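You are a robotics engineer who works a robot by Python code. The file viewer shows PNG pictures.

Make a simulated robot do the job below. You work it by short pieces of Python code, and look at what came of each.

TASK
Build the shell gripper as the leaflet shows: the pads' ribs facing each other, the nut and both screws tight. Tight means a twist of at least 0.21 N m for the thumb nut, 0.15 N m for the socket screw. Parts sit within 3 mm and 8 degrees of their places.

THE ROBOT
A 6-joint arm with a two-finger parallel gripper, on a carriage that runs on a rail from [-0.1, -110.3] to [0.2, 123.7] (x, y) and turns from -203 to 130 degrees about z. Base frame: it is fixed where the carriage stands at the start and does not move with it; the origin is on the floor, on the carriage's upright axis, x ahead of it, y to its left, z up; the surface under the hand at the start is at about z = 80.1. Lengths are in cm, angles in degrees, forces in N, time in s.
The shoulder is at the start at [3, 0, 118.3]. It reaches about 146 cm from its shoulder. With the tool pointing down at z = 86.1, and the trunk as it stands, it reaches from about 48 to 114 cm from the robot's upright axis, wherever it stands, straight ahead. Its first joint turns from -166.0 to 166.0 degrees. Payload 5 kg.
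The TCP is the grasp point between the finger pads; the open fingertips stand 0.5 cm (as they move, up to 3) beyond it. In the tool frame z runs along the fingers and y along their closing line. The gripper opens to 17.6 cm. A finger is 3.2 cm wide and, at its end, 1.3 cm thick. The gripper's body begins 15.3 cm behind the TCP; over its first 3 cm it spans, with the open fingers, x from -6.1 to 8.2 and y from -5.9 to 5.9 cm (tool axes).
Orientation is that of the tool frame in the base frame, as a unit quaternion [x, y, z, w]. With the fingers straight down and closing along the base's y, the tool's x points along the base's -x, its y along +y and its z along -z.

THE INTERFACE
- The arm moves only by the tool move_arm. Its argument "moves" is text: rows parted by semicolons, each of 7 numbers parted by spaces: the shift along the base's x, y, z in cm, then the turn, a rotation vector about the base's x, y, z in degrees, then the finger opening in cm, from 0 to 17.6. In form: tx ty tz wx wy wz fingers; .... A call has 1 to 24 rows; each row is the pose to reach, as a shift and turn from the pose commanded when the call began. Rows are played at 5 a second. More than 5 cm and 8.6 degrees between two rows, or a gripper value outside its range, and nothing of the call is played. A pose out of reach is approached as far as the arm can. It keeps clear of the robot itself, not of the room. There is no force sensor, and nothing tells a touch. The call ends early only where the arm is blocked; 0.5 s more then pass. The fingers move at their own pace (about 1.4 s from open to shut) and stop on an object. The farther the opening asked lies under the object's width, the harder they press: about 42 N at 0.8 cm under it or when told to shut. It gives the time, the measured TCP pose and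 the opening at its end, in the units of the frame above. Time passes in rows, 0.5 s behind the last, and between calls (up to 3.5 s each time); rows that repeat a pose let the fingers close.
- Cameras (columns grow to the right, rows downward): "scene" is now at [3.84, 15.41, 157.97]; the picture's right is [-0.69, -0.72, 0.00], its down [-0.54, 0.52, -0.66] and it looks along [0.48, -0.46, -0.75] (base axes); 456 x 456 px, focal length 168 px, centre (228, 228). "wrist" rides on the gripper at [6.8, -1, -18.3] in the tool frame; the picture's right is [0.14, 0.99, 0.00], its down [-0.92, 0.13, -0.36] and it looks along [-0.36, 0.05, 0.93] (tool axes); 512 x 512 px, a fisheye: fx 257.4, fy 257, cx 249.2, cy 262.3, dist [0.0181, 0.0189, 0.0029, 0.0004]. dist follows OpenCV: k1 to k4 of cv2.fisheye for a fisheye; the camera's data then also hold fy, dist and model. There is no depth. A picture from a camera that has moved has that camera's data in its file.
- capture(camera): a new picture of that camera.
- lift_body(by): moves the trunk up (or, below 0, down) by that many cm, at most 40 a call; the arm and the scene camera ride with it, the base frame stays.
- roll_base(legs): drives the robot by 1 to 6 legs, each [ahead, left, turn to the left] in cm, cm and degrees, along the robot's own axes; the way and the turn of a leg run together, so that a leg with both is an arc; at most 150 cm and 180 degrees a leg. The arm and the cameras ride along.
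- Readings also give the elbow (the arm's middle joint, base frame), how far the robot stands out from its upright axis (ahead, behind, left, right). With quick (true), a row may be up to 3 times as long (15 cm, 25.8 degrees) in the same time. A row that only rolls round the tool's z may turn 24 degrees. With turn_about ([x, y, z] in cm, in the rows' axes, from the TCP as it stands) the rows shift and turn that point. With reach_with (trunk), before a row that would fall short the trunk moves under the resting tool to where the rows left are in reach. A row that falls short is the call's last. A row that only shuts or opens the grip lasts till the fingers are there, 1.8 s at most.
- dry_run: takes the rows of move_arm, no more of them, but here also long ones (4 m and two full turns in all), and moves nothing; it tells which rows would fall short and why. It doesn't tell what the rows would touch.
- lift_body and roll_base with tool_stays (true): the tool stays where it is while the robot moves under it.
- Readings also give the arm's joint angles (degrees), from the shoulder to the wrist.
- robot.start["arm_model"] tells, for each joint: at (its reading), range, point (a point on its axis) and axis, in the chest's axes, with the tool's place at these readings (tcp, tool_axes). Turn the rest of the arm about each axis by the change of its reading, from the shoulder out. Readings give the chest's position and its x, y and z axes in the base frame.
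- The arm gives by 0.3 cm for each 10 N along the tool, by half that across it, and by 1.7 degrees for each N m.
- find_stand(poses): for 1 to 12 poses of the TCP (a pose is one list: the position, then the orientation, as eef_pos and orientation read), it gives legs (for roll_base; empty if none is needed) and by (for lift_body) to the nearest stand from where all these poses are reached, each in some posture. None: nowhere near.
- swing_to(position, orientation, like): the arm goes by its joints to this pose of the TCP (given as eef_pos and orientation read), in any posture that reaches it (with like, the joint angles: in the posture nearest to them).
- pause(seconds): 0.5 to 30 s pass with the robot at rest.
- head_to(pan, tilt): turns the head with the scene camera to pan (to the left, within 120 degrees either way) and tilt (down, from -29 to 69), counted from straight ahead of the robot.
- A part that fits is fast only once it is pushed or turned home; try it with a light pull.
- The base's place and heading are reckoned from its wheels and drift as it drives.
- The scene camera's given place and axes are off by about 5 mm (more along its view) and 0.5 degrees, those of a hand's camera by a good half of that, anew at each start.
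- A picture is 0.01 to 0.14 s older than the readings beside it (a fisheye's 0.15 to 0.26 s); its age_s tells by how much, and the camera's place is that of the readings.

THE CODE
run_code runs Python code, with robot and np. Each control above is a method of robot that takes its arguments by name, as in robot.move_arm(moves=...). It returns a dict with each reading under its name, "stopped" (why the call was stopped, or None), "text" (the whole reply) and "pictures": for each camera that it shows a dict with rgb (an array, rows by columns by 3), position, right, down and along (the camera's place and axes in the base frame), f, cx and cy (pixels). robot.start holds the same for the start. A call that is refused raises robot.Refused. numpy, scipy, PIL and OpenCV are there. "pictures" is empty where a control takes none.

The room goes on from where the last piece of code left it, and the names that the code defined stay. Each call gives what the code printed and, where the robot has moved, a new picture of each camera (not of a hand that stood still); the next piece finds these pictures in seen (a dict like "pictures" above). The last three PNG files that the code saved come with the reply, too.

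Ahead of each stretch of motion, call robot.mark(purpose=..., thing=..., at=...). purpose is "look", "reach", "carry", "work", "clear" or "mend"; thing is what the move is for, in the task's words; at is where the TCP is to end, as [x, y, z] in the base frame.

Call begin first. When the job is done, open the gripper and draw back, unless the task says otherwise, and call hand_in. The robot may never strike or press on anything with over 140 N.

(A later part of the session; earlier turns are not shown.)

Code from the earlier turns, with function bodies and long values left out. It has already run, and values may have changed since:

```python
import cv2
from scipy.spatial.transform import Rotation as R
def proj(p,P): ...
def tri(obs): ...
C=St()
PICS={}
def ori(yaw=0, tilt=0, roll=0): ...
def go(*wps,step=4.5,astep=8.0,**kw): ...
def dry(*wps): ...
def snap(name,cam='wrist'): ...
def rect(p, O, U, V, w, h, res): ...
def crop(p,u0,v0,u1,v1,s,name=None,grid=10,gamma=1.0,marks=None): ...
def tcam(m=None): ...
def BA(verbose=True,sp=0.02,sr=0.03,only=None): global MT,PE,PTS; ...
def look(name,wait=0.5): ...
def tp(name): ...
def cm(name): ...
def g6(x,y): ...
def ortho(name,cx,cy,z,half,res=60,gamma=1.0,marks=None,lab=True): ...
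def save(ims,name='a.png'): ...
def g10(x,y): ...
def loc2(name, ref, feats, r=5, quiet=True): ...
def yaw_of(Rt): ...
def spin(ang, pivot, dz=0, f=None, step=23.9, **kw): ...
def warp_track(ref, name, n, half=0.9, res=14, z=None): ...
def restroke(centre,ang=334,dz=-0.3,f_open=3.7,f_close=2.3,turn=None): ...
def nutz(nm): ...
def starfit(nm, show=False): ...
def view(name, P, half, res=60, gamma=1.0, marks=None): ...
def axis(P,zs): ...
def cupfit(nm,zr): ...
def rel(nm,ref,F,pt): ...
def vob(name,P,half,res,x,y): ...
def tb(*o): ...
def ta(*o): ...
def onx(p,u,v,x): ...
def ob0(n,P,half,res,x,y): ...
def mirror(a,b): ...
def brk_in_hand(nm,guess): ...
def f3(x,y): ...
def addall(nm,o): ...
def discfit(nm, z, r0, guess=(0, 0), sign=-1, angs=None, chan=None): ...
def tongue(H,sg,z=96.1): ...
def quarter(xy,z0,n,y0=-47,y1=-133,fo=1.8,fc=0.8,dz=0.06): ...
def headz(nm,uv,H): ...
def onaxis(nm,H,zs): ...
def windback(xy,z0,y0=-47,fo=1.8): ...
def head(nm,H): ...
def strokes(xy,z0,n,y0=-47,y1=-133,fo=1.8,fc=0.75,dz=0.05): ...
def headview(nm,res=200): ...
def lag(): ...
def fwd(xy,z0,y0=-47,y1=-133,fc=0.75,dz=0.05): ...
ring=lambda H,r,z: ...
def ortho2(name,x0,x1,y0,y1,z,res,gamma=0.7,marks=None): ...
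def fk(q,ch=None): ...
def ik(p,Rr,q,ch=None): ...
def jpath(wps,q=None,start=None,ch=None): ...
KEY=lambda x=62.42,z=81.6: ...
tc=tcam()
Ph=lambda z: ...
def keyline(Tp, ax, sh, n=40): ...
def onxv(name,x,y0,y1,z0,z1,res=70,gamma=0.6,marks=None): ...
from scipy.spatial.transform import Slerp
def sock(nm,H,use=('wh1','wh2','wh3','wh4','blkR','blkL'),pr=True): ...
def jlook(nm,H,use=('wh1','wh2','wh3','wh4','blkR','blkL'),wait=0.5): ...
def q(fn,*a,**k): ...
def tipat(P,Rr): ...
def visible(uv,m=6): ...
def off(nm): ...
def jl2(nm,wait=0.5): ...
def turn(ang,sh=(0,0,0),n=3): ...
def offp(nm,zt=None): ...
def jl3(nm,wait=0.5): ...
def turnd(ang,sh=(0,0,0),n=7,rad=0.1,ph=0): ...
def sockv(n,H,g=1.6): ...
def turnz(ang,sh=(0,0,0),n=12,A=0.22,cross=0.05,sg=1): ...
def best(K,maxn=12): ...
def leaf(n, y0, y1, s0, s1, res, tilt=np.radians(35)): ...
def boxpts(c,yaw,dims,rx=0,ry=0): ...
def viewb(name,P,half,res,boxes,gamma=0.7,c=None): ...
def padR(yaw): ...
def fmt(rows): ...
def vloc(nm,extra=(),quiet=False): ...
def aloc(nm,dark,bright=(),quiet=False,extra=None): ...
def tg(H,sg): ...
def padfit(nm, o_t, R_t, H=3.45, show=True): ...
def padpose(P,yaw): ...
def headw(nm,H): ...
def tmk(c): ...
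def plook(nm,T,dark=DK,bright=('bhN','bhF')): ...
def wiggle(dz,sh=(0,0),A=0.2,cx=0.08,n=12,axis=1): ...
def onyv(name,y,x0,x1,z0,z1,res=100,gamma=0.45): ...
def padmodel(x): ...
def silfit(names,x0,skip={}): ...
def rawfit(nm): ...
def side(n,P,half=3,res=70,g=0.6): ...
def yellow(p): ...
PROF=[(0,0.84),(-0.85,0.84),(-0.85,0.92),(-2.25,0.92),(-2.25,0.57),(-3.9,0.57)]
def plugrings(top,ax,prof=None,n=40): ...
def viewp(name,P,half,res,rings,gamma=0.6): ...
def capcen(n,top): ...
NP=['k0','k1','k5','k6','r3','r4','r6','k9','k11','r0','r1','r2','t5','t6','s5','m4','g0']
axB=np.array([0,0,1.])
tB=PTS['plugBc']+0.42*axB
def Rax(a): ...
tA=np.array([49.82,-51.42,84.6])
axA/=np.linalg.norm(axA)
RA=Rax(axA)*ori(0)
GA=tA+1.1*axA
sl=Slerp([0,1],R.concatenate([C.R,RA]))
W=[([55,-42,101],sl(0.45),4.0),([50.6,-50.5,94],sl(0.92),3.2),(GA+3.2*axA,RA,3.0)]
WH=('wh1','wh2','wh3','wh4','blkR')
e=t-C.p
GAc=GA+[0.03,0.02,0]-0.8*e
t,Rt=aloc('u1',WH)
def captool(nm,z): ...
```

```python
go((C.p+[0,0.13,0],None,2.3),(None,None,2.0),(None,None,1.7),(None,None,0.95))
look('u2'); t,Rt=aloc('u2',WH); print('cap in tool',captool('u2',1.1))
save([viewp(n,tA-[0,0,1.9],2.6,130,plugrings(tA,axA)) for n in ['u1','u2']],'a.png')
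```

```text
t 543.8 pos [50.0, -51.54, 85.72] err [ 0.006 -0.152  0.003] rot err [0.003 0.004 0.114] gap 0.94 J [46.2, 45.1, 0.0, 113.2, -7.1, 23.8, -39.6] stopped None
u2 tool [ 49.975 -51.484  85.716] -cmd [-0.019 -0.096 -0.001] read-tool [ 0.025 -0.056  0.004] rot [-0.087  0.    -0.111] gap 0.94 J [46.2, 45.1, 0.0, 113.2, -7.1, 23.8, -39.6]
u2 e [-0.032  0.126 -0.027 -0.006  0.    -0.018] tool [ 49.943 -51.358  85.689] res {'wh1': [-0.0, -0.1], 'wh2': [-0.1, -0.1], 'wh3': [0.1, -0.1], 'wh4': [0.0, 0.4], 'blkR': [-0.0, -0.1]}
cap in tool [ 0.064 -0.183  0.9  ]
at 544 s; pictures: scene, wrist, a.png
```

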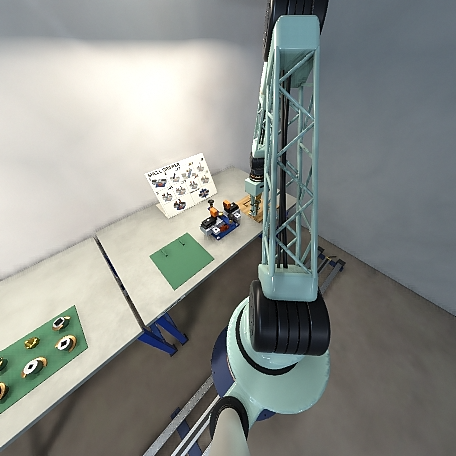

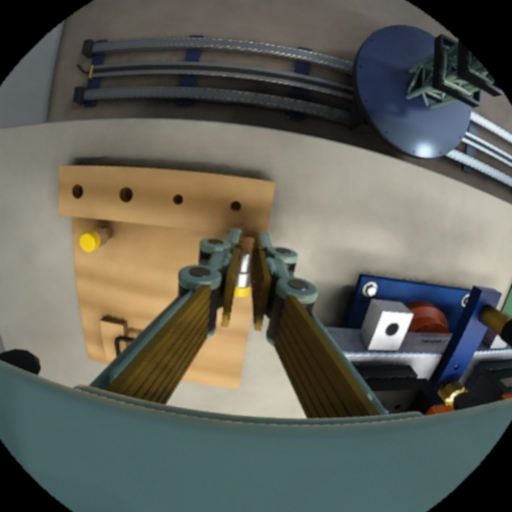

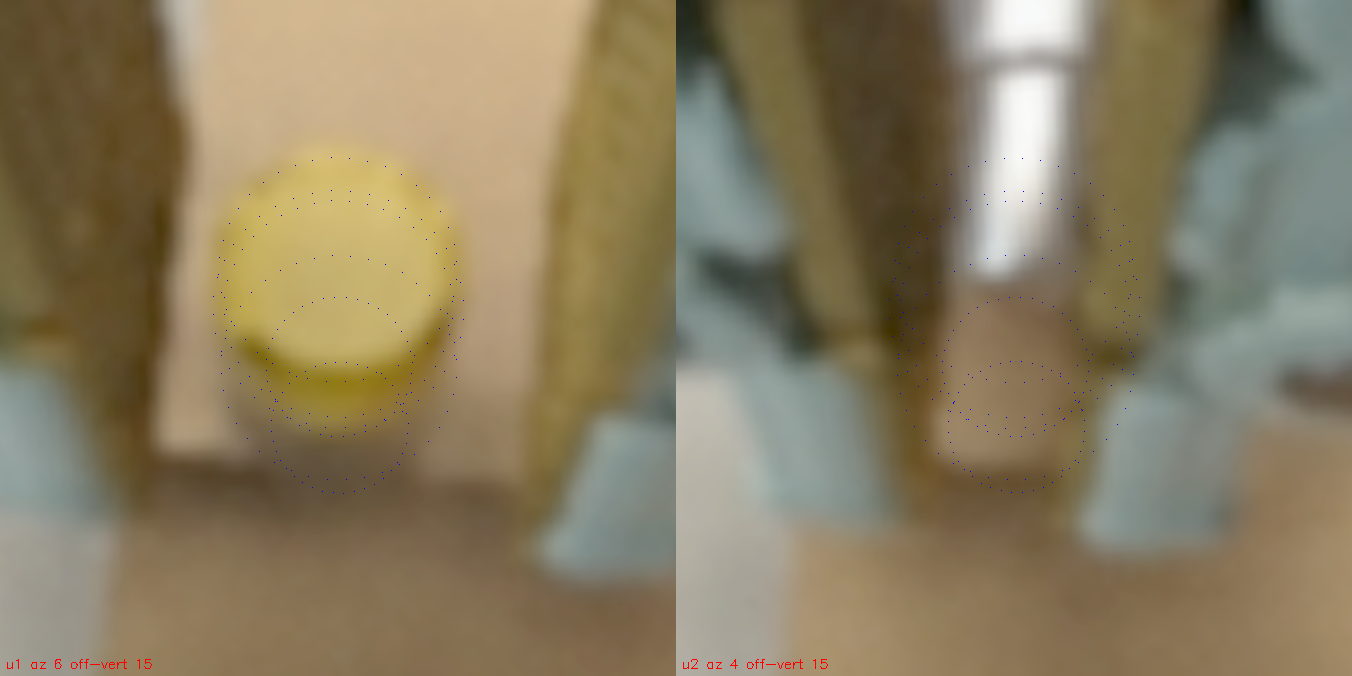

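```python
robot.mark(purpose='mend',thing='plug',at=(C.p+[0,0,3.5]).tolist())
go((C.p+[0,0,3.5],None,3.6,1.8))
look('u3'); t,Rt=aloc('u3',WH)
save([ortho2('u2',48,58,-56,-46,81.1,70,0.8),ortho2('u3',48,58,-56,-46,81.1,70,0.8)],'a.png')
```

```text
t 545.3 pos [49.96, -51.49, 89.11] err [-0.034 -0.102 -0.107] rot err [-0.001  0.003  0.   ] gap 3.6 J [46.2, 42.4, 0.0, 113.0, -6.4, 26.6, -40.4] stopped None
u3 tool [ 49.869 -51.378  89.02 ] -cmd [-0.125  0.01  -0.197] read-tool [ 0.101 -0.122  0.08 ] rot [-0.071 -0.041 -0.106] gap 3.6 J [46.2, 42.4, 0.0, 113.0, -6.4, 26.6, -40.4]
u3 e [ 0.099  0.016 -0.037  0.002  0.002 -0.018] tool [ 49.967 -51.362  88.983] res {'wh1': [-0.0, -0.0], 'wh2': [-0.1, -0.0], 'wh3': [0.1, -0.1], 'wh4': [0.1, 0.0], 'blkR': [-0.1, 0.1]}
at 546 s; pictures: scene, wrist, a.png
```

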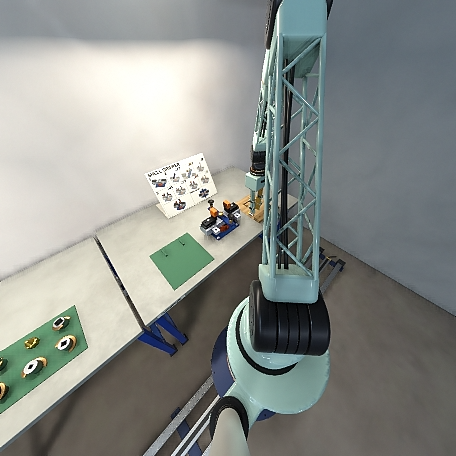

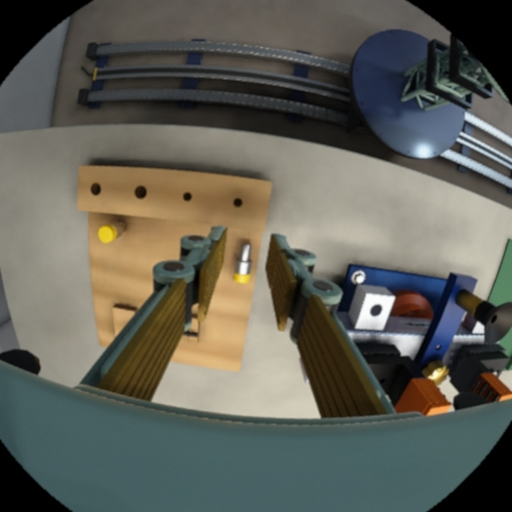

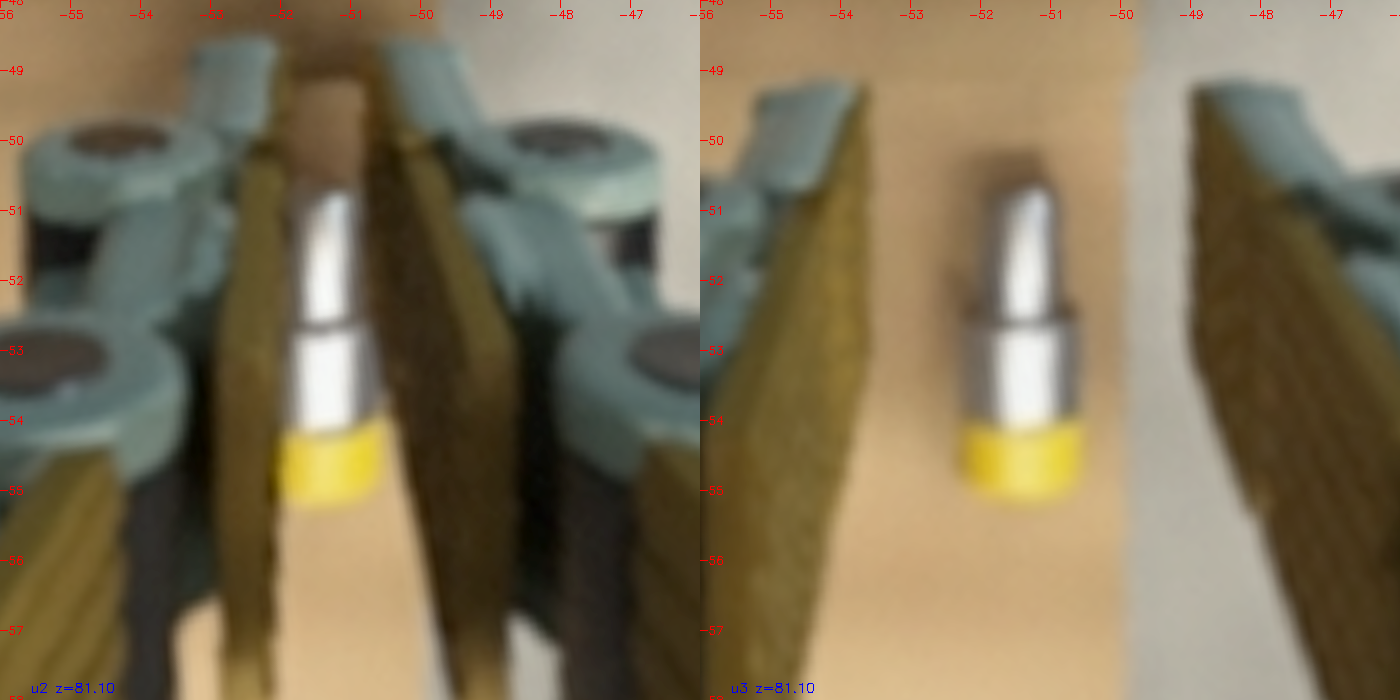

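```python
RL=ori(0,-60); zL=RL.apply([0,0,1]); CP=np.array([53.65,-51.41,81.1]); GLy=CP-RL.apply([-0.85,-0.06,2.9]); print(GLy,zL)
RI=ori(0,30); BR=PTS['blkR'].copy(); BLk=PTS['blkL'].copy()
GI=BR+[0,0,1.3]-RI.apply([-0.85,-0.06,2.9])
W=[([55,-51.45,89.0],ori(0,-30),3.0),(GLy-4.2*zL,RL,2.9)]
W2=[(GLy,),(GLy+[0,0,6],),([53,-47,96],ori(0,-5)),(GI+[0,0,4],RI),(GI,)]
jpath(W+W2); dry(*(W+W2))
```

```text
[ 55.736 -51.35   83.286] [-0.866  0.    -0.5  ]
[ 37  53  91 -20  62 -23] travel [ 9 11 22 13 35 17] minJ5 27  
[ 31  73  62 -27  99 -21] travel [ 6 20 29  7 37  3] minJ5 62  
[ 32  73  68 -28  94 -20] travel [1 1 6 1 5 2] minJ5 94  
[ 32  68  70 -28  96 -21] travel [0 4 2 0 2 1] minJ5 94  
[ 42  37 112  -6  35 -37] travel [ 9 31 42 22 62 17] minJ5 35  
[  51   33  139  118   26 -167] travel [  9   6  27 124  33 130] minJ5 14  
[  51   38  140  126   28 -176] travel [0 5 0 8 3 9] minJ5 26 LIMIT [6] 
every row is in reach
at 546 s; pictures: scene, wrist
```

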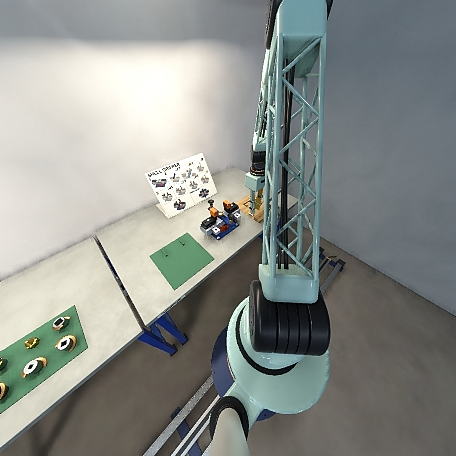

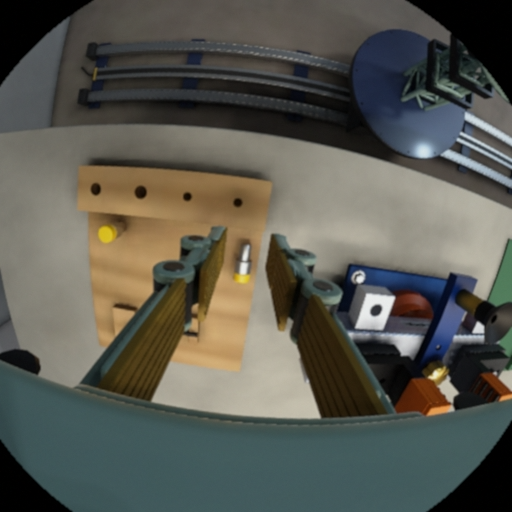

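```python
o=q(jpath,W+W2[:2]); qq=o[-1]
for yw in (20,35,50,-60):
    RI=ori(yw,30); GI=BR+[0,0,1.3]-RI.apply([-0.85,-0.06,2.9]); print(yw)
    jpath([([53,-47,96],ori(yw*0.7,-5)),(GI+[0,0,4],RI),(GI,)],q=qq,start=(GLy+[0,0,6],RL))
```

```text
20
[ 41  37 113  -7  33 -49] travel [ 9 31 42 20 63 28] minJ5 33  
[  54   35  132   83   29 -154] travel [ 13   5  19  91  21 105] minJ5 21  
[  54   39  132   91   29 -163] travel [0 4 0 8 0 9] minJ5 29  
35
[ 41  37 113  -9  32 -58] travel [ 9 31 43 19 64 37] minJ5 32  
[  55   37  126   63   34 -148] travel [14  4 13 72 15 90] minJ5 25  
[  55   41  126   69   32 -155] travel [0 4 0 6 2 7] minJ5 32  
50
[ 41  37 114  -9  31 -68] travel [ 9 32 44 18 65 47] minJ5 31  
[  54   39  120   48   40 -147] travel [13  4  6 58 14 79] minJ5 29  
[  54   42  120   52   38 -151] travel [0 3 0 3 2 4] minJ5 38  
-60
[ 43  38 111   0  36  -1] travel [11 31 41 27 60 20] minJ5 36  
[  29   33  143 -144   26  175] travel [ 14   7  32 144  51 176] minJ5 6 LIMIT [6] 
[  29   38  143 -150   31  181] travel [0 5 0 5 4 6] minJ5 26 LIMIT [6]
at 546 s; pictures: none, as the robot has not moved
```

```python
robot.mark(purpose='mend',thing='plug',at=GLy.tolist())
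go(*W); look('u4'); t,Rt=aloc('u4',('wh1','wh2','wh3','wh4','blkR')); print('true-cmd',t-C.p)
PROF=[(0,0.86),(-1.0,0.86),(-1.0,0.9),(-2.45,0.9),(-2.45,0.58),(-4.2,0.58)]
tL=np.array([54.8,-51.41,81.1]); axL=np.array([1,0,0.])
save([viewp(n,[52.8,-51.41,81.1],3,130,plugrings(tL,axL,n=60)) for n in ['u3','u4']],'a.png')
```

```text
t 548.0 pos [59.39, -51.23, 85.17] err [ 0.016  0.12  -0.216] rot err [-0.157  0.001 -0.042] gap 2.9 J [31.0, 73.3, 0.0, 62.8, -26.9, 98.9, -21.1] stopped None
u4 tool [ 59.35  -51.21   85.306] -cmd [-0.024  0.14  -0.08 ] read-tool [ 0.05  -0.01  -0.126] rot [-0.218  0.045 -0.034] gap 2.9 J [31.0, 73.3, 0.0, 62.8, -26.9, 98.9, -21.1]
u4 e [ 0.181  0.127  0.117  0.113 -0.043  0.039] tool [ 59.532 -51.083  85.423] res {'wh1': [0.5, 0.1], 'wh2': [0.0, 0.2], 'wh3': [-0.3, 0.2], 'wh4': [-0.7, 0.4], 'blkR': [0.7, -2.7]}
true-cmd [0.158 0.267 0.037]
at 549 s; pictures: scene, wrist, a.png
```

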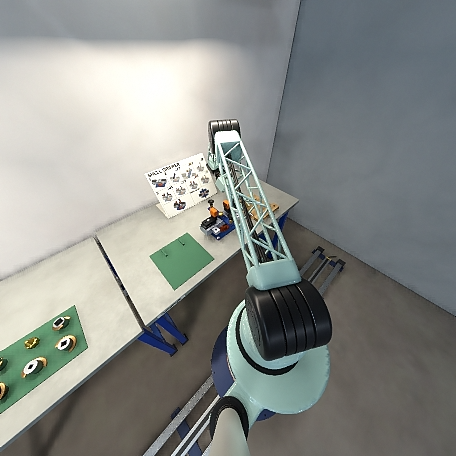

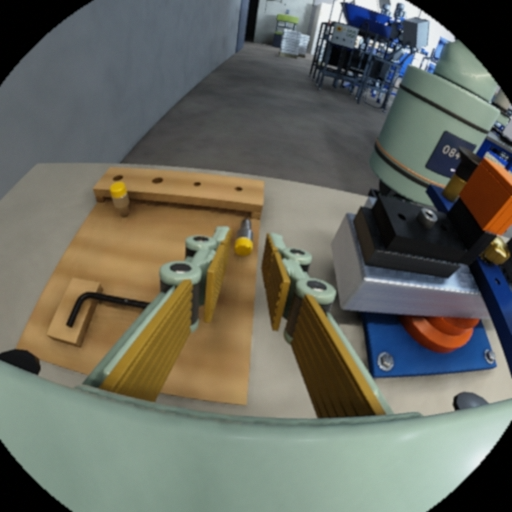

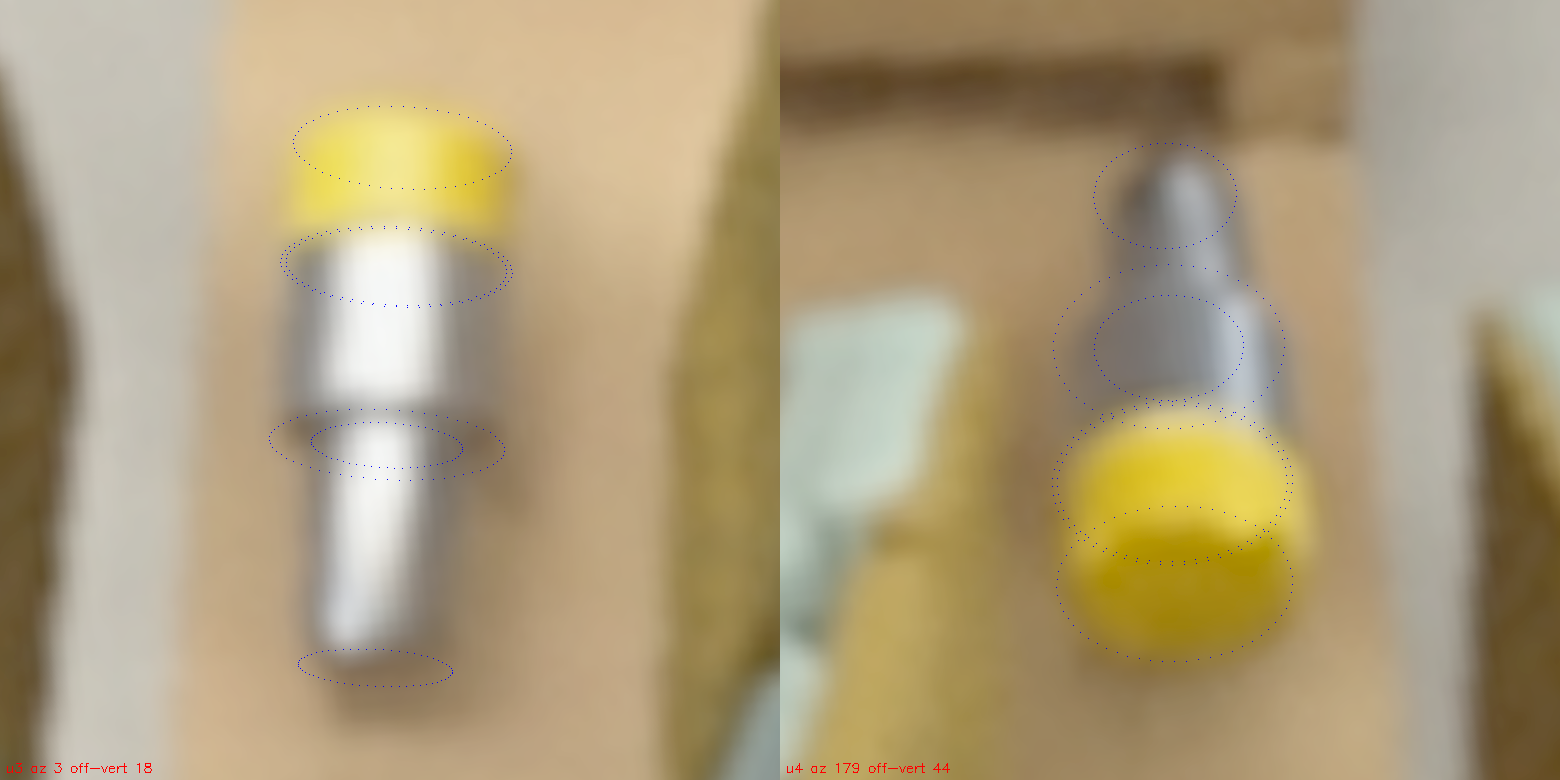

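```python
t,Rt=aloc('u4',('wh2','wh3','wh4','wh1')); print('true-cmd',t-C.p)
ob=[]
for n in ['u3','u4']:
    c=cm(n); p=PICS[n]; y=yellow(p); g=proj(c,[54.3,-51.41,81.1]); vv,uu=np.mgrid[0:512,0:512]; m=(abs(uu-g[0])<13)&(abs(vv-g[1])<15)
    w=np.clip((y-0.62)/0.25,0,1)*m; ob.append((c,(w*uu).sum()/w.sum(),(w*vv).sum()/w.sum()))
print(tri(ob))
PROF=[(0,0.86),(-1.0,0.86),(-2.45,0.88),(-2.45,0.58),(-3.7,0.58),(-4.25,0.35)]
save([viewp(n,[52.8,-51.41,81.1],3,130,plugrings(tL,axL,n=60)) for n in ['u3','u4']],'a.png')
```

```text
u4 e [-0.006  0.043 -0.085  0.    -0.003 -0.005] tool [ 59.344 -51.167  85.221] res {'wh2': [-0.0, 0.0], 'wh3': [-0.0, -0.0], 'wh4': [-0.0, 0.1], 'wh1': [0.1, -0.0]}
true-cmd [-0.03   0.183 -0.165]
(array([ 54.528, -51.443,  81.285]), [array([-0.1, -0. ]), array([0.1, 0. ])])
at 549 s; pictures: a.png
```

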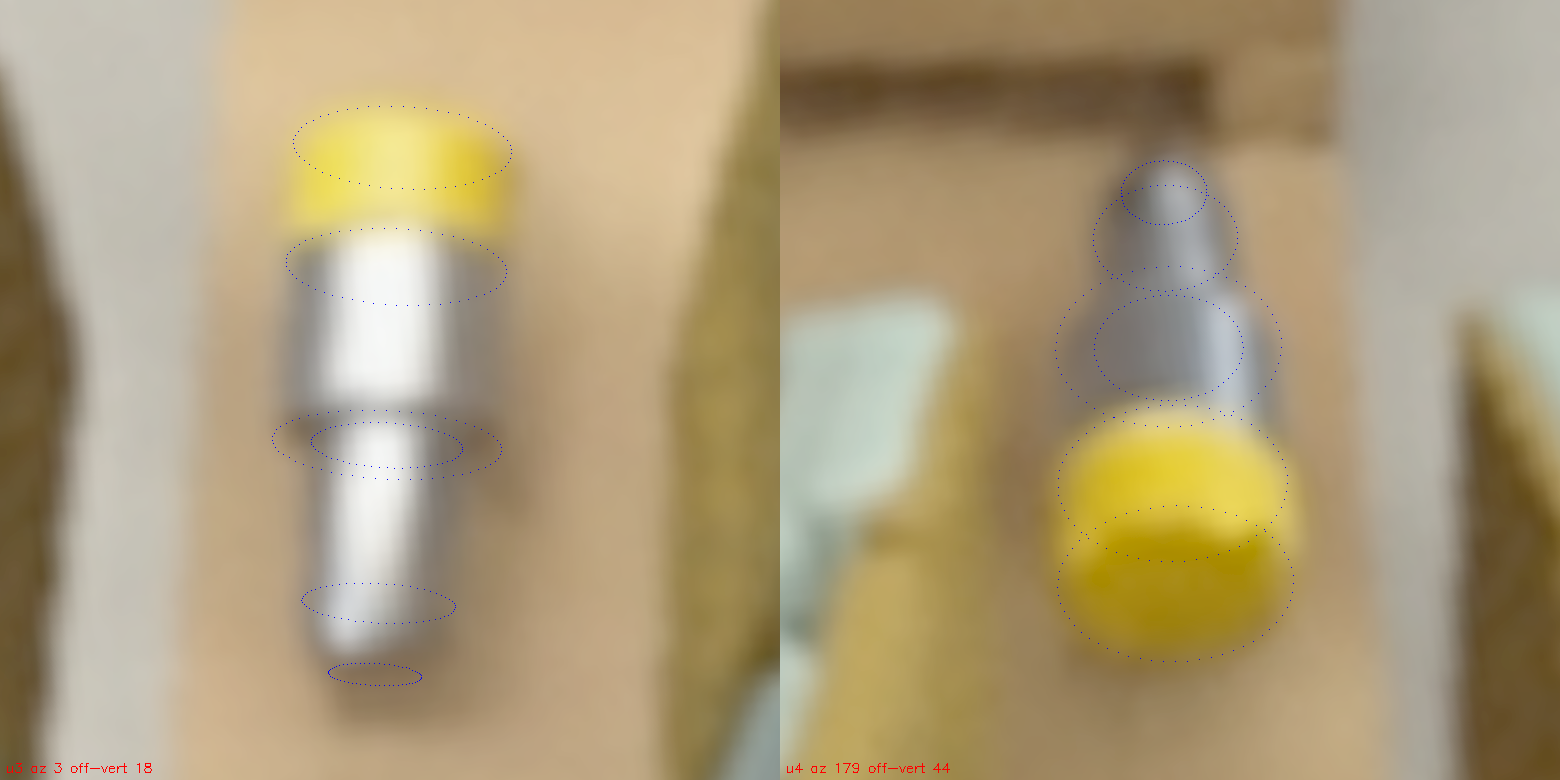

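```python
GLc=GLy+[0.05,-0.15,0.13]
go((GLc,None,2.5,1.1)); look('u5'); t,Rt=aloc('u5',('wh2','wh3','wh4','wh1')); print('true-goal',t-GLy,'low corner',t+Rt.apply([-1.6,0,2.9]))
save([viewp('u5',[52.8,-51.41,81.1],3,130,plugrings(tL,axL,n=60))],'a.png')
```

```text
t 550.3 pos [55.76, -51.55, 83.29] err [-0.026 -0.05  -0.126] rot err [ 0.256  0.001 -0.015] gap 2.57 J [32.3, 72.4, 0.0, 68.4, -27.6, 94.3, -20.0] stopped None
u5 tool [ 55.768 -51.497  83.336] -cmd [-0.018  0.003 -0.08 ] read-tool [-0.008 -0.053 -0.046] rot [ 0.145 -0.029  0.024] gap 2.57 J [32.3, 72.4, 0.0, 68.4, -27.6, 94.3, -20.0]
u5 e [-0.051  0.025 -0.007 -0.006 -0.    -0.008] tool [ 55.717 -51.472  83.329] res {'wh2': [0.0, 0.0], 'wh3': [-0.0, -0.1], 'wh4': [-0.0, 0.1], 'wh1': [0.0, -0.1]}
true-goal [-0.019 -0.122  0.043] low corner [ 54.007 -51.465  80.493]
at 551 s; pictures: scene, wrist, a.png
```

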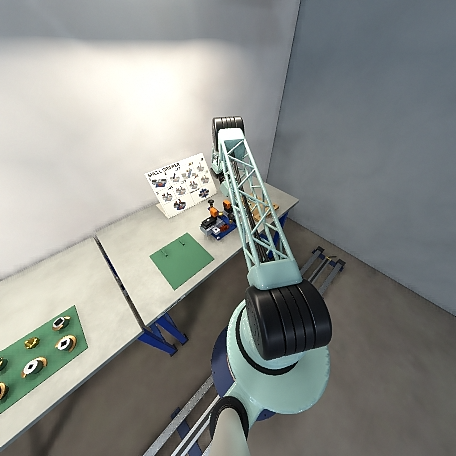

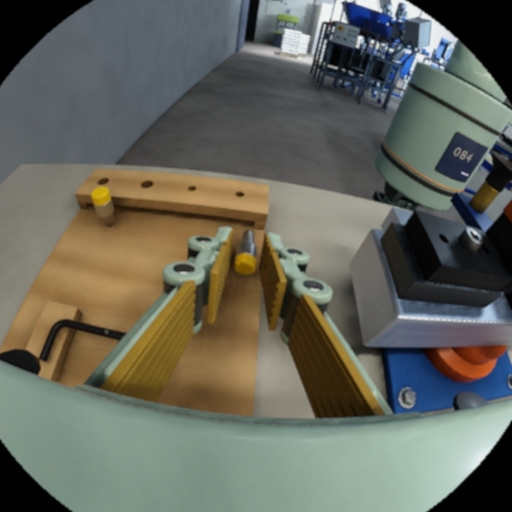

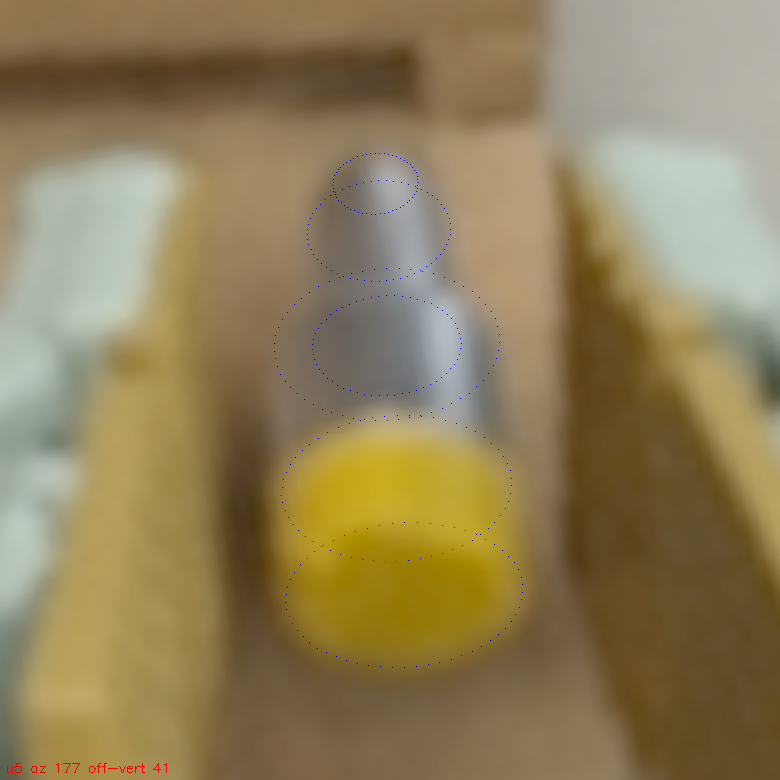

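```python
go((C.p+[0,0.08,-0.1],None,2.2),(None,None,0.8))
look('u6'); t,Rt=aloc('u6',('wh2','wh3','wh4','wh1')); print('low corner',t+Rt.apply([-1.6,0,2.9]))
save([viewp(n,[52.8,-51.41,81.1],3,120,plugrings(tL,axL,n=60)) for n in ['u5','u6']],'a.png')
```

```text
t 551.4 pos [55.72, -51.6, 83.3] err [-0.066 -0.18  -0.016] rot err [ 0.256  0.001 -0.015] gap 1.74 J [32.3, 72.5, 0.0, 68.4, -27.6, 94.2, -20.0] stopped None
u6 tool [ 55.694 -51.487  83.22 ] -cmd [-0.092 -0.067 -0.096] read-tool [ 0.026 -0.113  0.08 ] rot [ 0.152 -0.013  0.03 ] gap 1.74 J [32.3, 72.5, 0.0, 68.4, -27.6, 94.2, -20.0]
u6 e [-0.008 -0.    -0.006 -0.008 -0.    -0.006] tool [ 55.686 -51.487  83.214] res {'wh2': [0.1, 0.0], 'wh3': [-0.0, -0.0], 'wh4': [-0.0, 0.1], 'wh1': [-0.0, -0.1]}
low corner [ 53.976 -51.48   80.378]
at 552 s; pictures: scene, wrist, a.png
```

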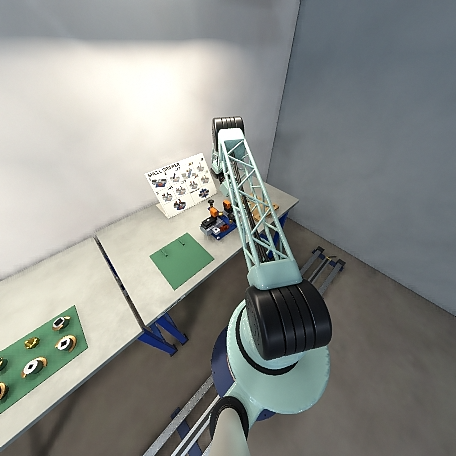

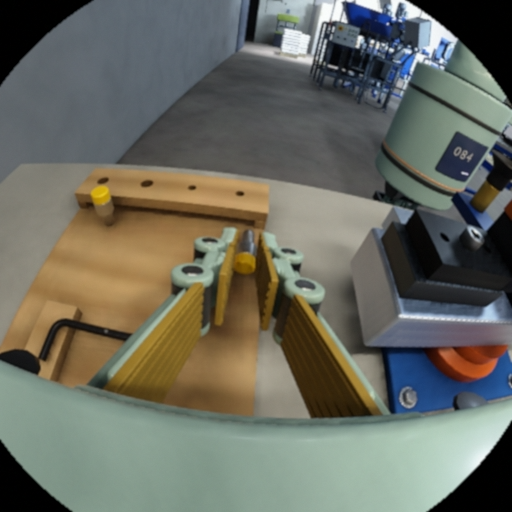

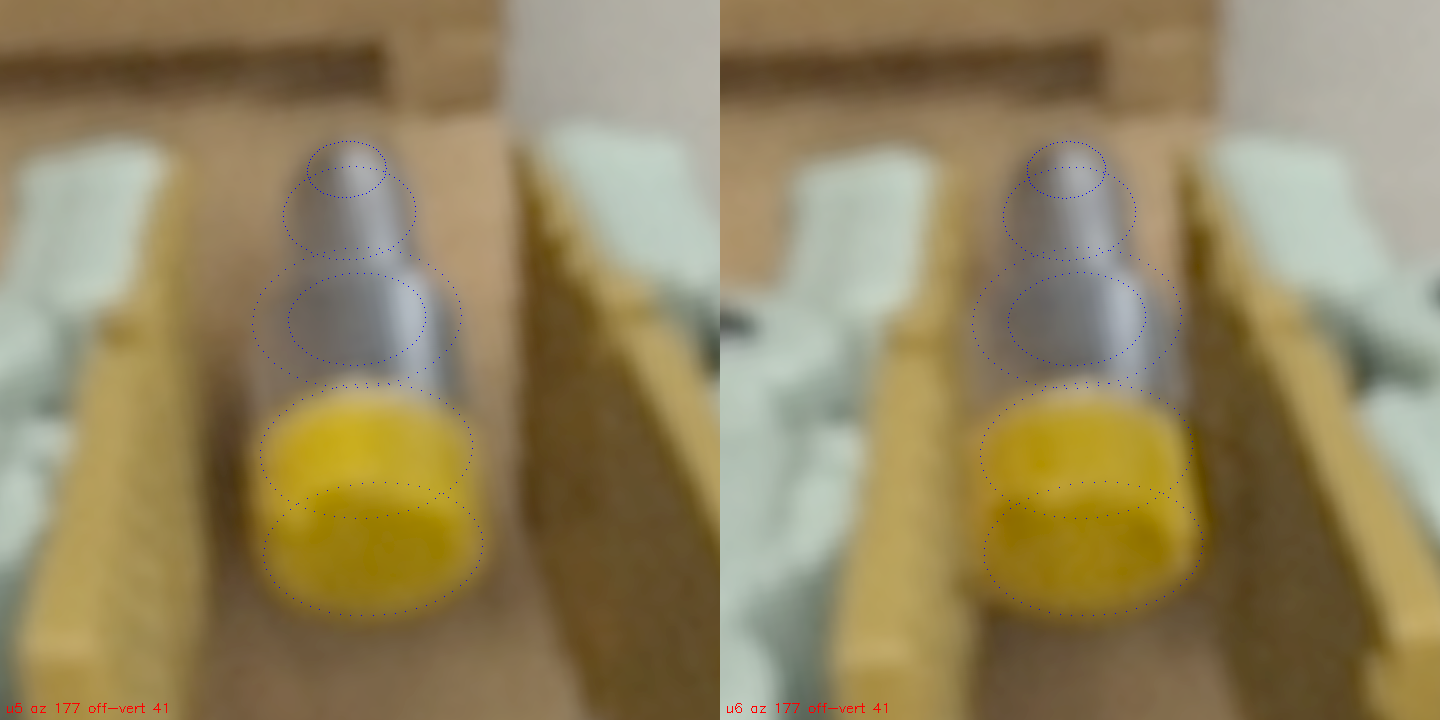

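```python
t,Rt=tp('u6'); top_t=Rt.inv().apply(np.array([54.85,-51.44,81.08])-t); pax_t=Rt.inv().apply([1,0,0]); print(top_t,pax_t)
robot.mark(purpose='carry',thing='plug',at=(BR+[0,0,2.45]-ori(35,30).apply(top_t)).tolist())
go((C.p+[0,0,3.5],None,None,1.2)); look('u7')
tcm=lambda: [proj(tc,top_t-h*pax_t) for h in (0,1,2.45,4.25)]
save([crop(PICS[n],222,215,272,285,12,gamma=0.7,marks=tcm()) for n in ['u6','u7']],'a.png')
```

```text
[-1.429  0.042  1.792] [-0.5   -0.    -0.866]
t 552.9 pos [55.79, -51.44, 86.88] err [ 0.004 -0.02   0.064] rot err [ 0.115 -0.411  0.198] gap 1.74 J [32.3, 69.8, 0.0, 69.9, -27.6, 95.1, -20.5] stopped None
u7 tool [ 55.722 -51.374  86.699] -cmd [-0.064  0.046 -0.117] read-tool [ 0.058 -0.066  0.131] rot [ 0.136 -0.012  0.136] gap 1.74 J [32.3, 69.9, 0.0, 69.7, -27.6, 95.4, -20.5]
at 553 s; pictures: scene, wrist, a.png
```

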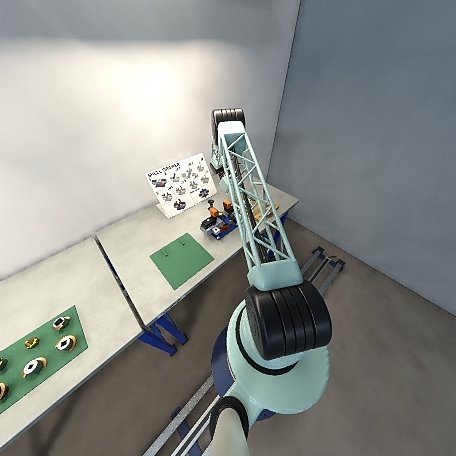

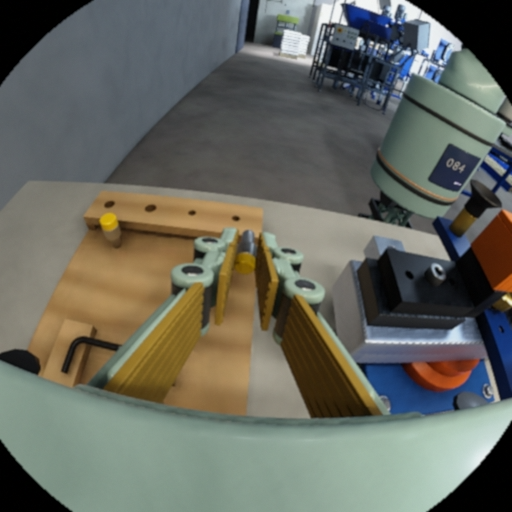

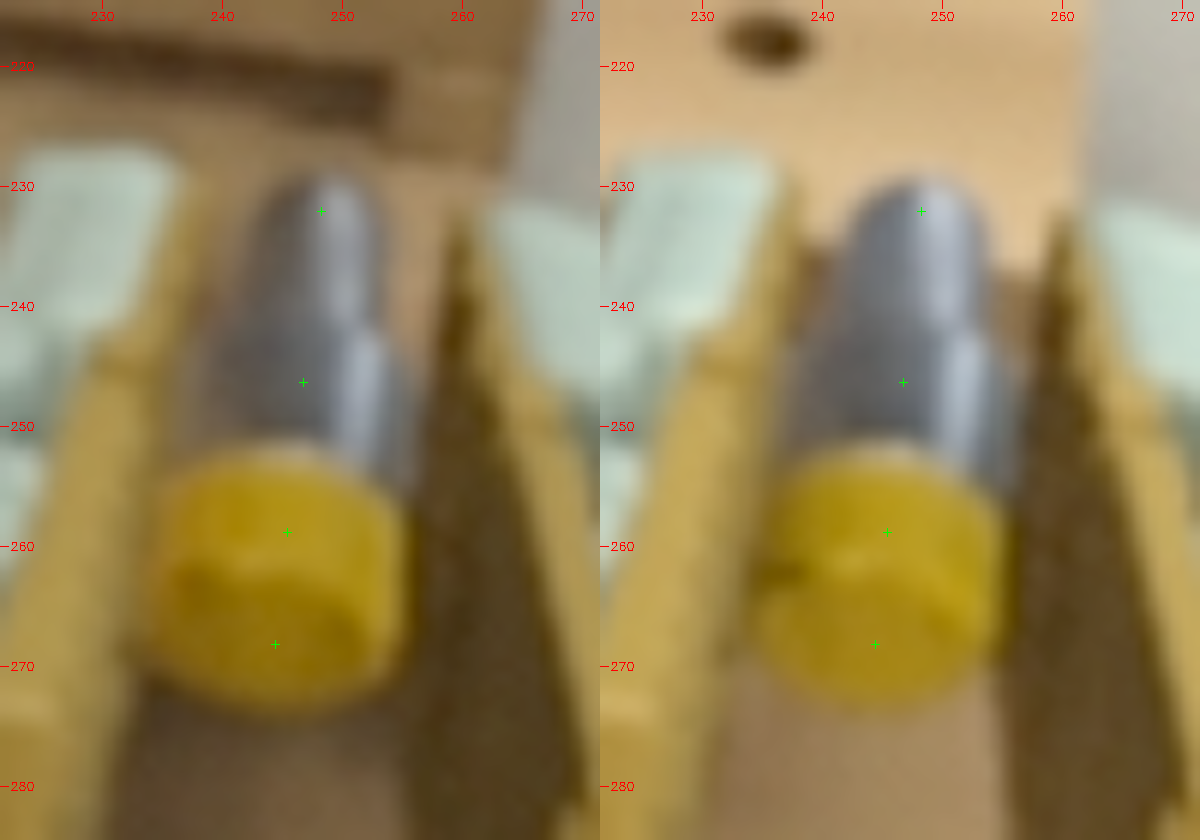

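```python
top_t[1]=0.01; RI=ori(35,30)
def plugat(B,h,Rr):   # stem tip h above the block's top
    return np.array(B)+[0,0,h+4.25]-Rr.apply(top_t)
W=[([54.3,-50.5,92],ori(6,-38)),([52.5,-46,97],ori(24,-3)),(plugat(BR,2.8,RI),RI),(plugat(BR,0.7,RI),None,None,1.1)]
jpath(W); dry(*W); go(*W)
look('u8'); t,Rt=aloc('u8',('blkL',),('boltR','boltL')); 
print('tip',t+Rt.apply(top_t-4.25*pax_t),'hole',BR,'true-cmd',t-C.p)
save([crop(PICS['u8'],212,205,282,285,11,gamma=1,marks=tcm()+[proj(cm('u8'),BR)]),cv2.resize(PICS['u8']['rgb'],(880,880),interpolation=cv2.INTER_CUBIC)],'a.png')
```

```text
[ 34  54  90 -25  69 -24] travel [ 2 16 20  3 26  4] minJ5 69  
[ 41  35 115  -5  31 -61] travel [ 8 18 25 20 38 37] minJ5 31  
[  55   36  126   62   34 -147] travel [13  4 11 68 14 87] minJ5 26  
[  55   38  126   65   33 -151] travel [0 2 0 3 1 3] minJ5 33  
every row is in reach
t 556.9 pos [51.63, -40.07, 93.73] err [-0.06  -0.002  0.107] rot err [-0.004  0.121 -0.062] gap 1.74 J [54.8, 38.1, 0.0, 126.2, 64.8, 33.4, -150.4] stopped None
u8 tool [ 51.442 -39.991  93.604] -cmd [-0.247  0.076 -0.019] read-tool [ 0.218 -0.079  0.106] rot [-0.095  0.254 -0.094] gap 1.74 J [54.7, 38.1, 0.0, 126.2, 64.7, 33.4, -150.3]
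u8 e [ 0.07   0.039  0.119  0.006 -0.002 -0.003] tool [ 51.513 -39.952  93.723] res {'blkL': [-0.0, 0.1]}
tip [ 53.233 -38.73   88.626] hole [ 53.432 -38.836  87.836] true-cmd [-0.177  0.116  0.1  ]
at 557 s; pictures: scene, wrist, a.png
```

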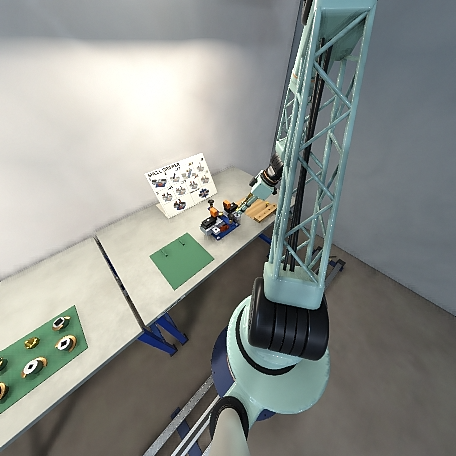

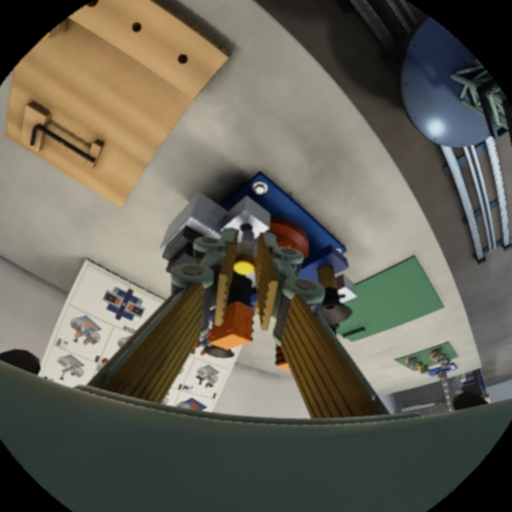

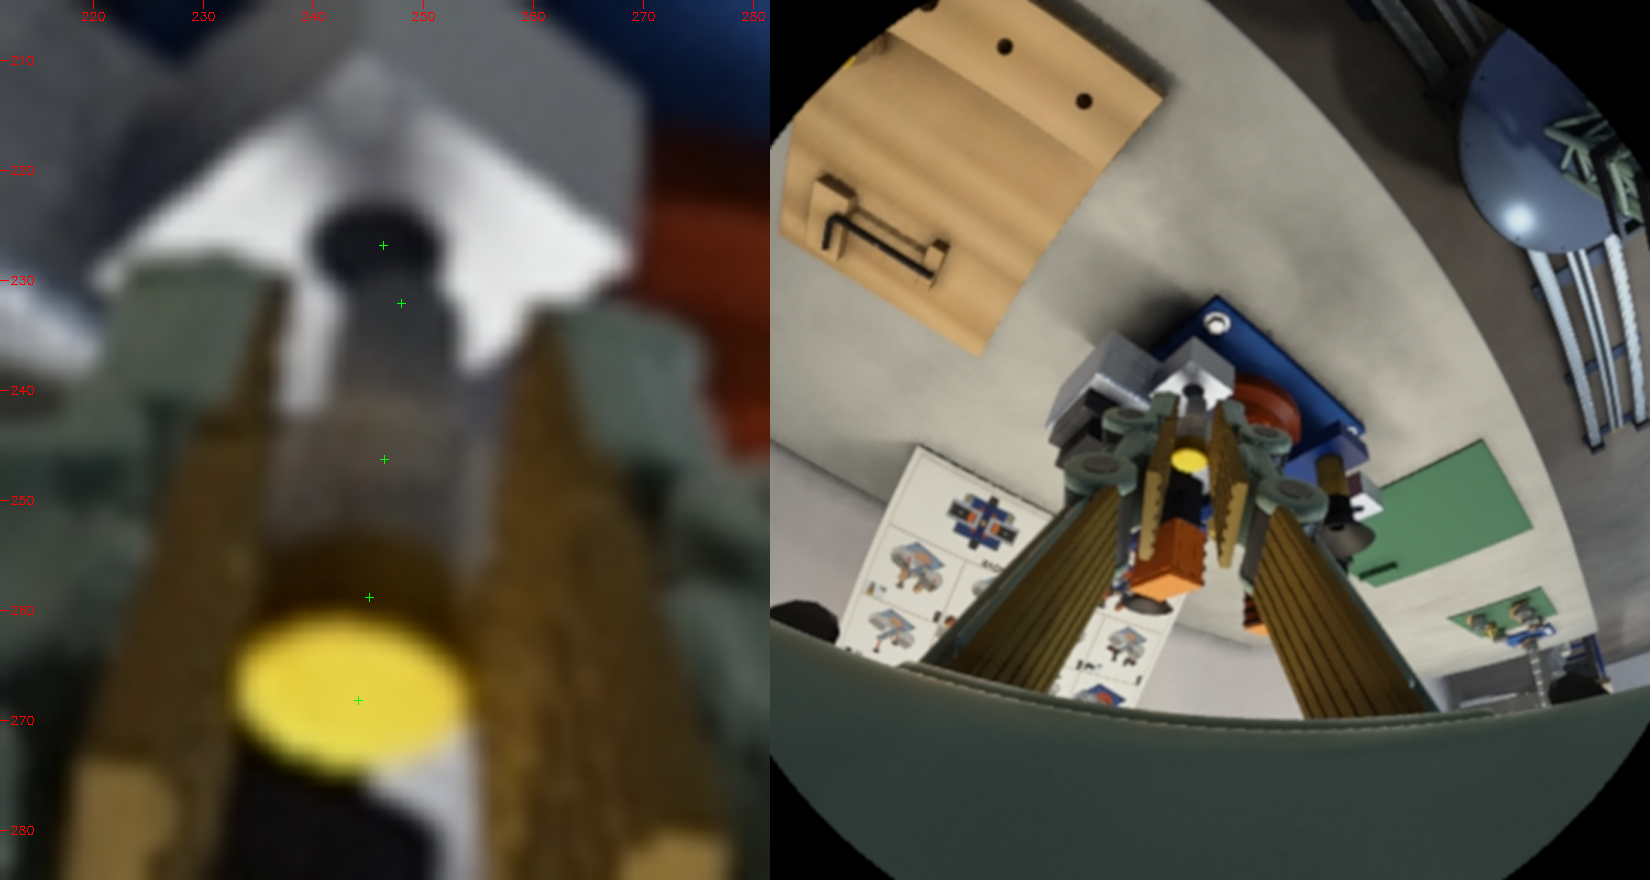

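```python
t,Rt=aloc('u8',('wh3','wh4'),extra={'blkR':(245.85,226.8,0.3)})
tipP=t+Rt.apply(top_t-4.25*pax_t); e=tipP-BR; print('tip-hole',e,'axis',Rt.apply(pax_t))
robot.mark(purpose='work',thing='plug',at=plugat(BR,-1.8,RI).tolist())
b=C.p-[e[0],e[1],0]
q(go,(b+[0,0,-0.2],),(b+[0,0,-e[2]-0.9],None,None,0.4))
look('u9'); t,Rt=aloc('u9',('wh3','wh4'),()); print('tip-hole',t+Rt.apply(top_t-4.25*pax_t)-BR,'true-cmd',t-C.p)
save([crop(PICS[n],212,205,282,285,11,gamma=1,marks=tcm()+[proj(cm(n),BR)]) for n in ['u8','u9']],'a.png')
```

```text
u8 e [ 0.03   0.067  0.118  0.001 -0.001  0.003] tool [ 51.472 -39.924  93.722] res {'wh3': [-0.0, 0.1], 'wh4': [0.0, -0.1], 'blkR': [0.0, 0.1]}
tip-hole [-0.24   0.133  0.79 ] axis [0.005 0.001 1.   ]
u9 tool [ 51.764 -40.32   92.012] -cmd [-0.165 -0.119  0.079] read-tool [ 0.076  0.02  -0.022] rot [0.078 0.304 0.07 ] gap 1.74 J [54.7, 39.8, 0.0, 125.8, 66.1, 32.8, -152.0]
u9 e [-0.087  0.114 -0.028  0.003  0.002 -0.004] tool [ 51.677 -40.206  91.984] res {'wh3': [-0.0, 0.0], 'wh4': [0.1, -0.0]}
tip-hole [-0.043 -0.128 -0.946] true-cmd [-0.252 -0.005  0.051]
at 559 s; pictures: scene, wrist, a.png
```

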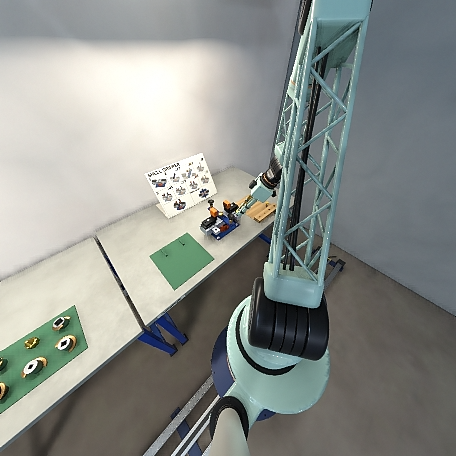

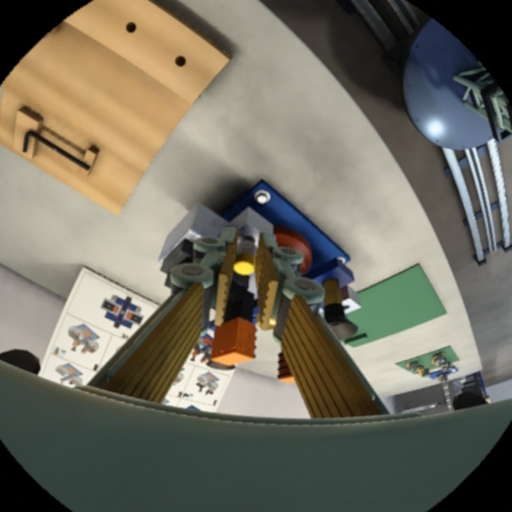

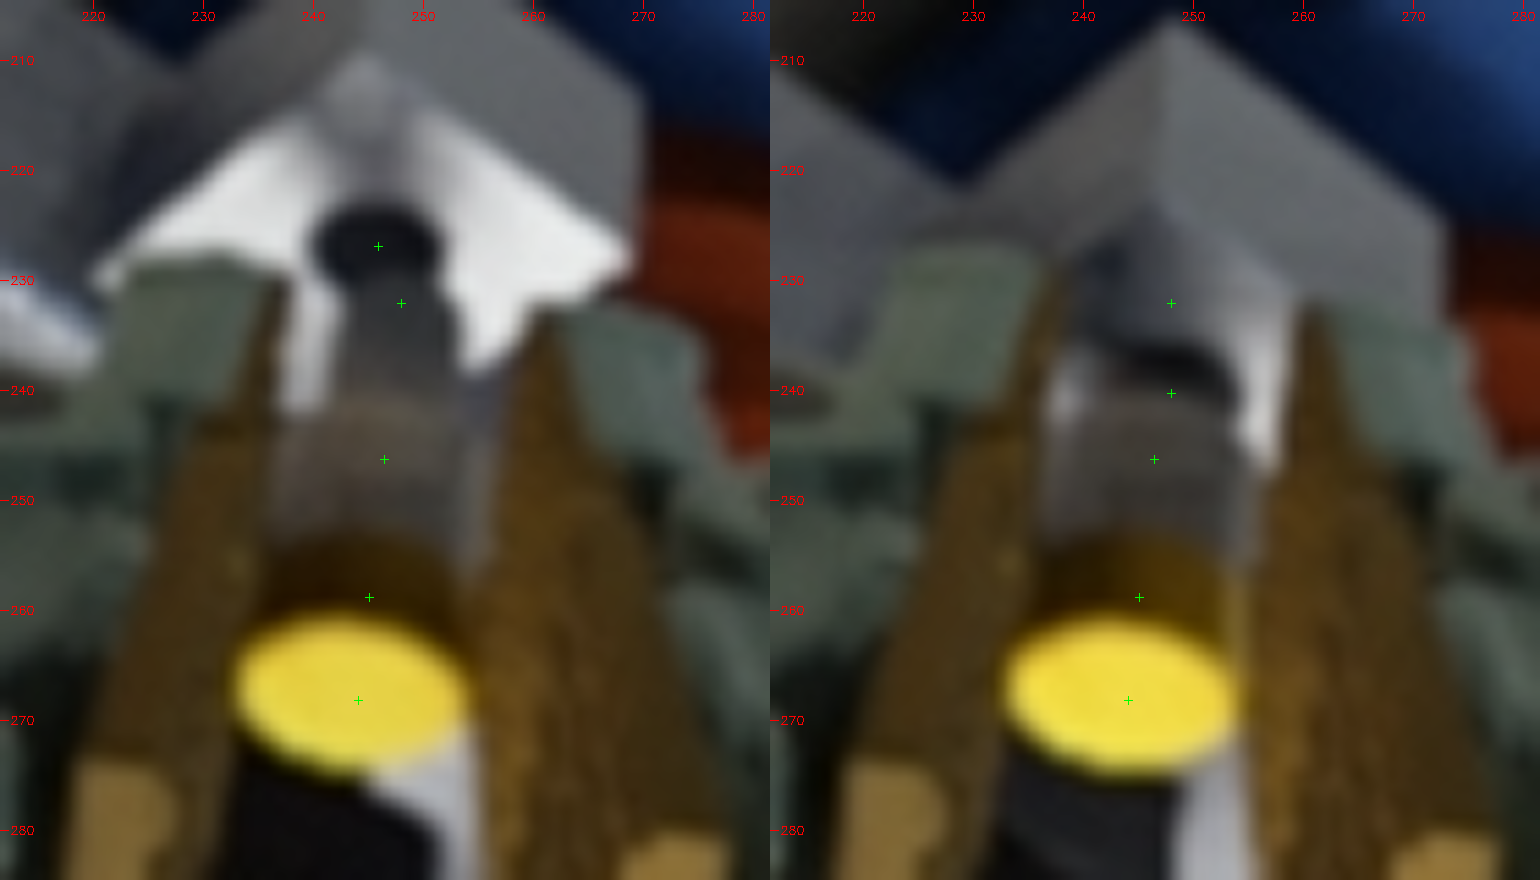

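```python
def glook(nm,B,dark=('wh3','wh4'),ref=None,feats=()):
    r=robot.pause(seconds=0.5); C.last=r; snap(nm)
    t,Rt=aloc(nm,dark,quiet=True) if ref is None else loc2(nm,ref,feats)
    print(nm,'tip-hole',t+Rt.apply(top_t-4.25*pax_t)-B,'true-cmd',t-C.p,'read dz %.2f'%(r['eef_pos'][2]-C.p[2]),'rot',np.degrees((Rt*C.R.inv()).as_rotvec()),'gap',r['finger_gap'])
    return t,Rt
q(go,(C.p+[0.03,0.07,-1.15],None,None,0.3)); glook('u10',BR)
q(go,(C.p+[0,0,-0.6],None,None,0.3)); glook('u11',BR)
save([crop(PICS[n],212,205,282,285,10,gamma=0.7,marks=tcm()+[proj(cm(n),BR)]) for n in ['u10','u11']],'a.png')
```

```text
u10 tip-hole [-0.078 -0.057 -1.772] true-cmd [-0.345 -0.023  0.361] read dz 0.44 rot [ 0.281 -0.014  0.085] gap 1.74
u11 tip-hole [-0.052 -0.008 -1.952] true-cmd [-0.358 -0.016  0.757] read dz 0.84 rot [ 0.674 -0.515  0.331] gap 1.74
at 562 s; pictures: scene, wrist, a.png
```

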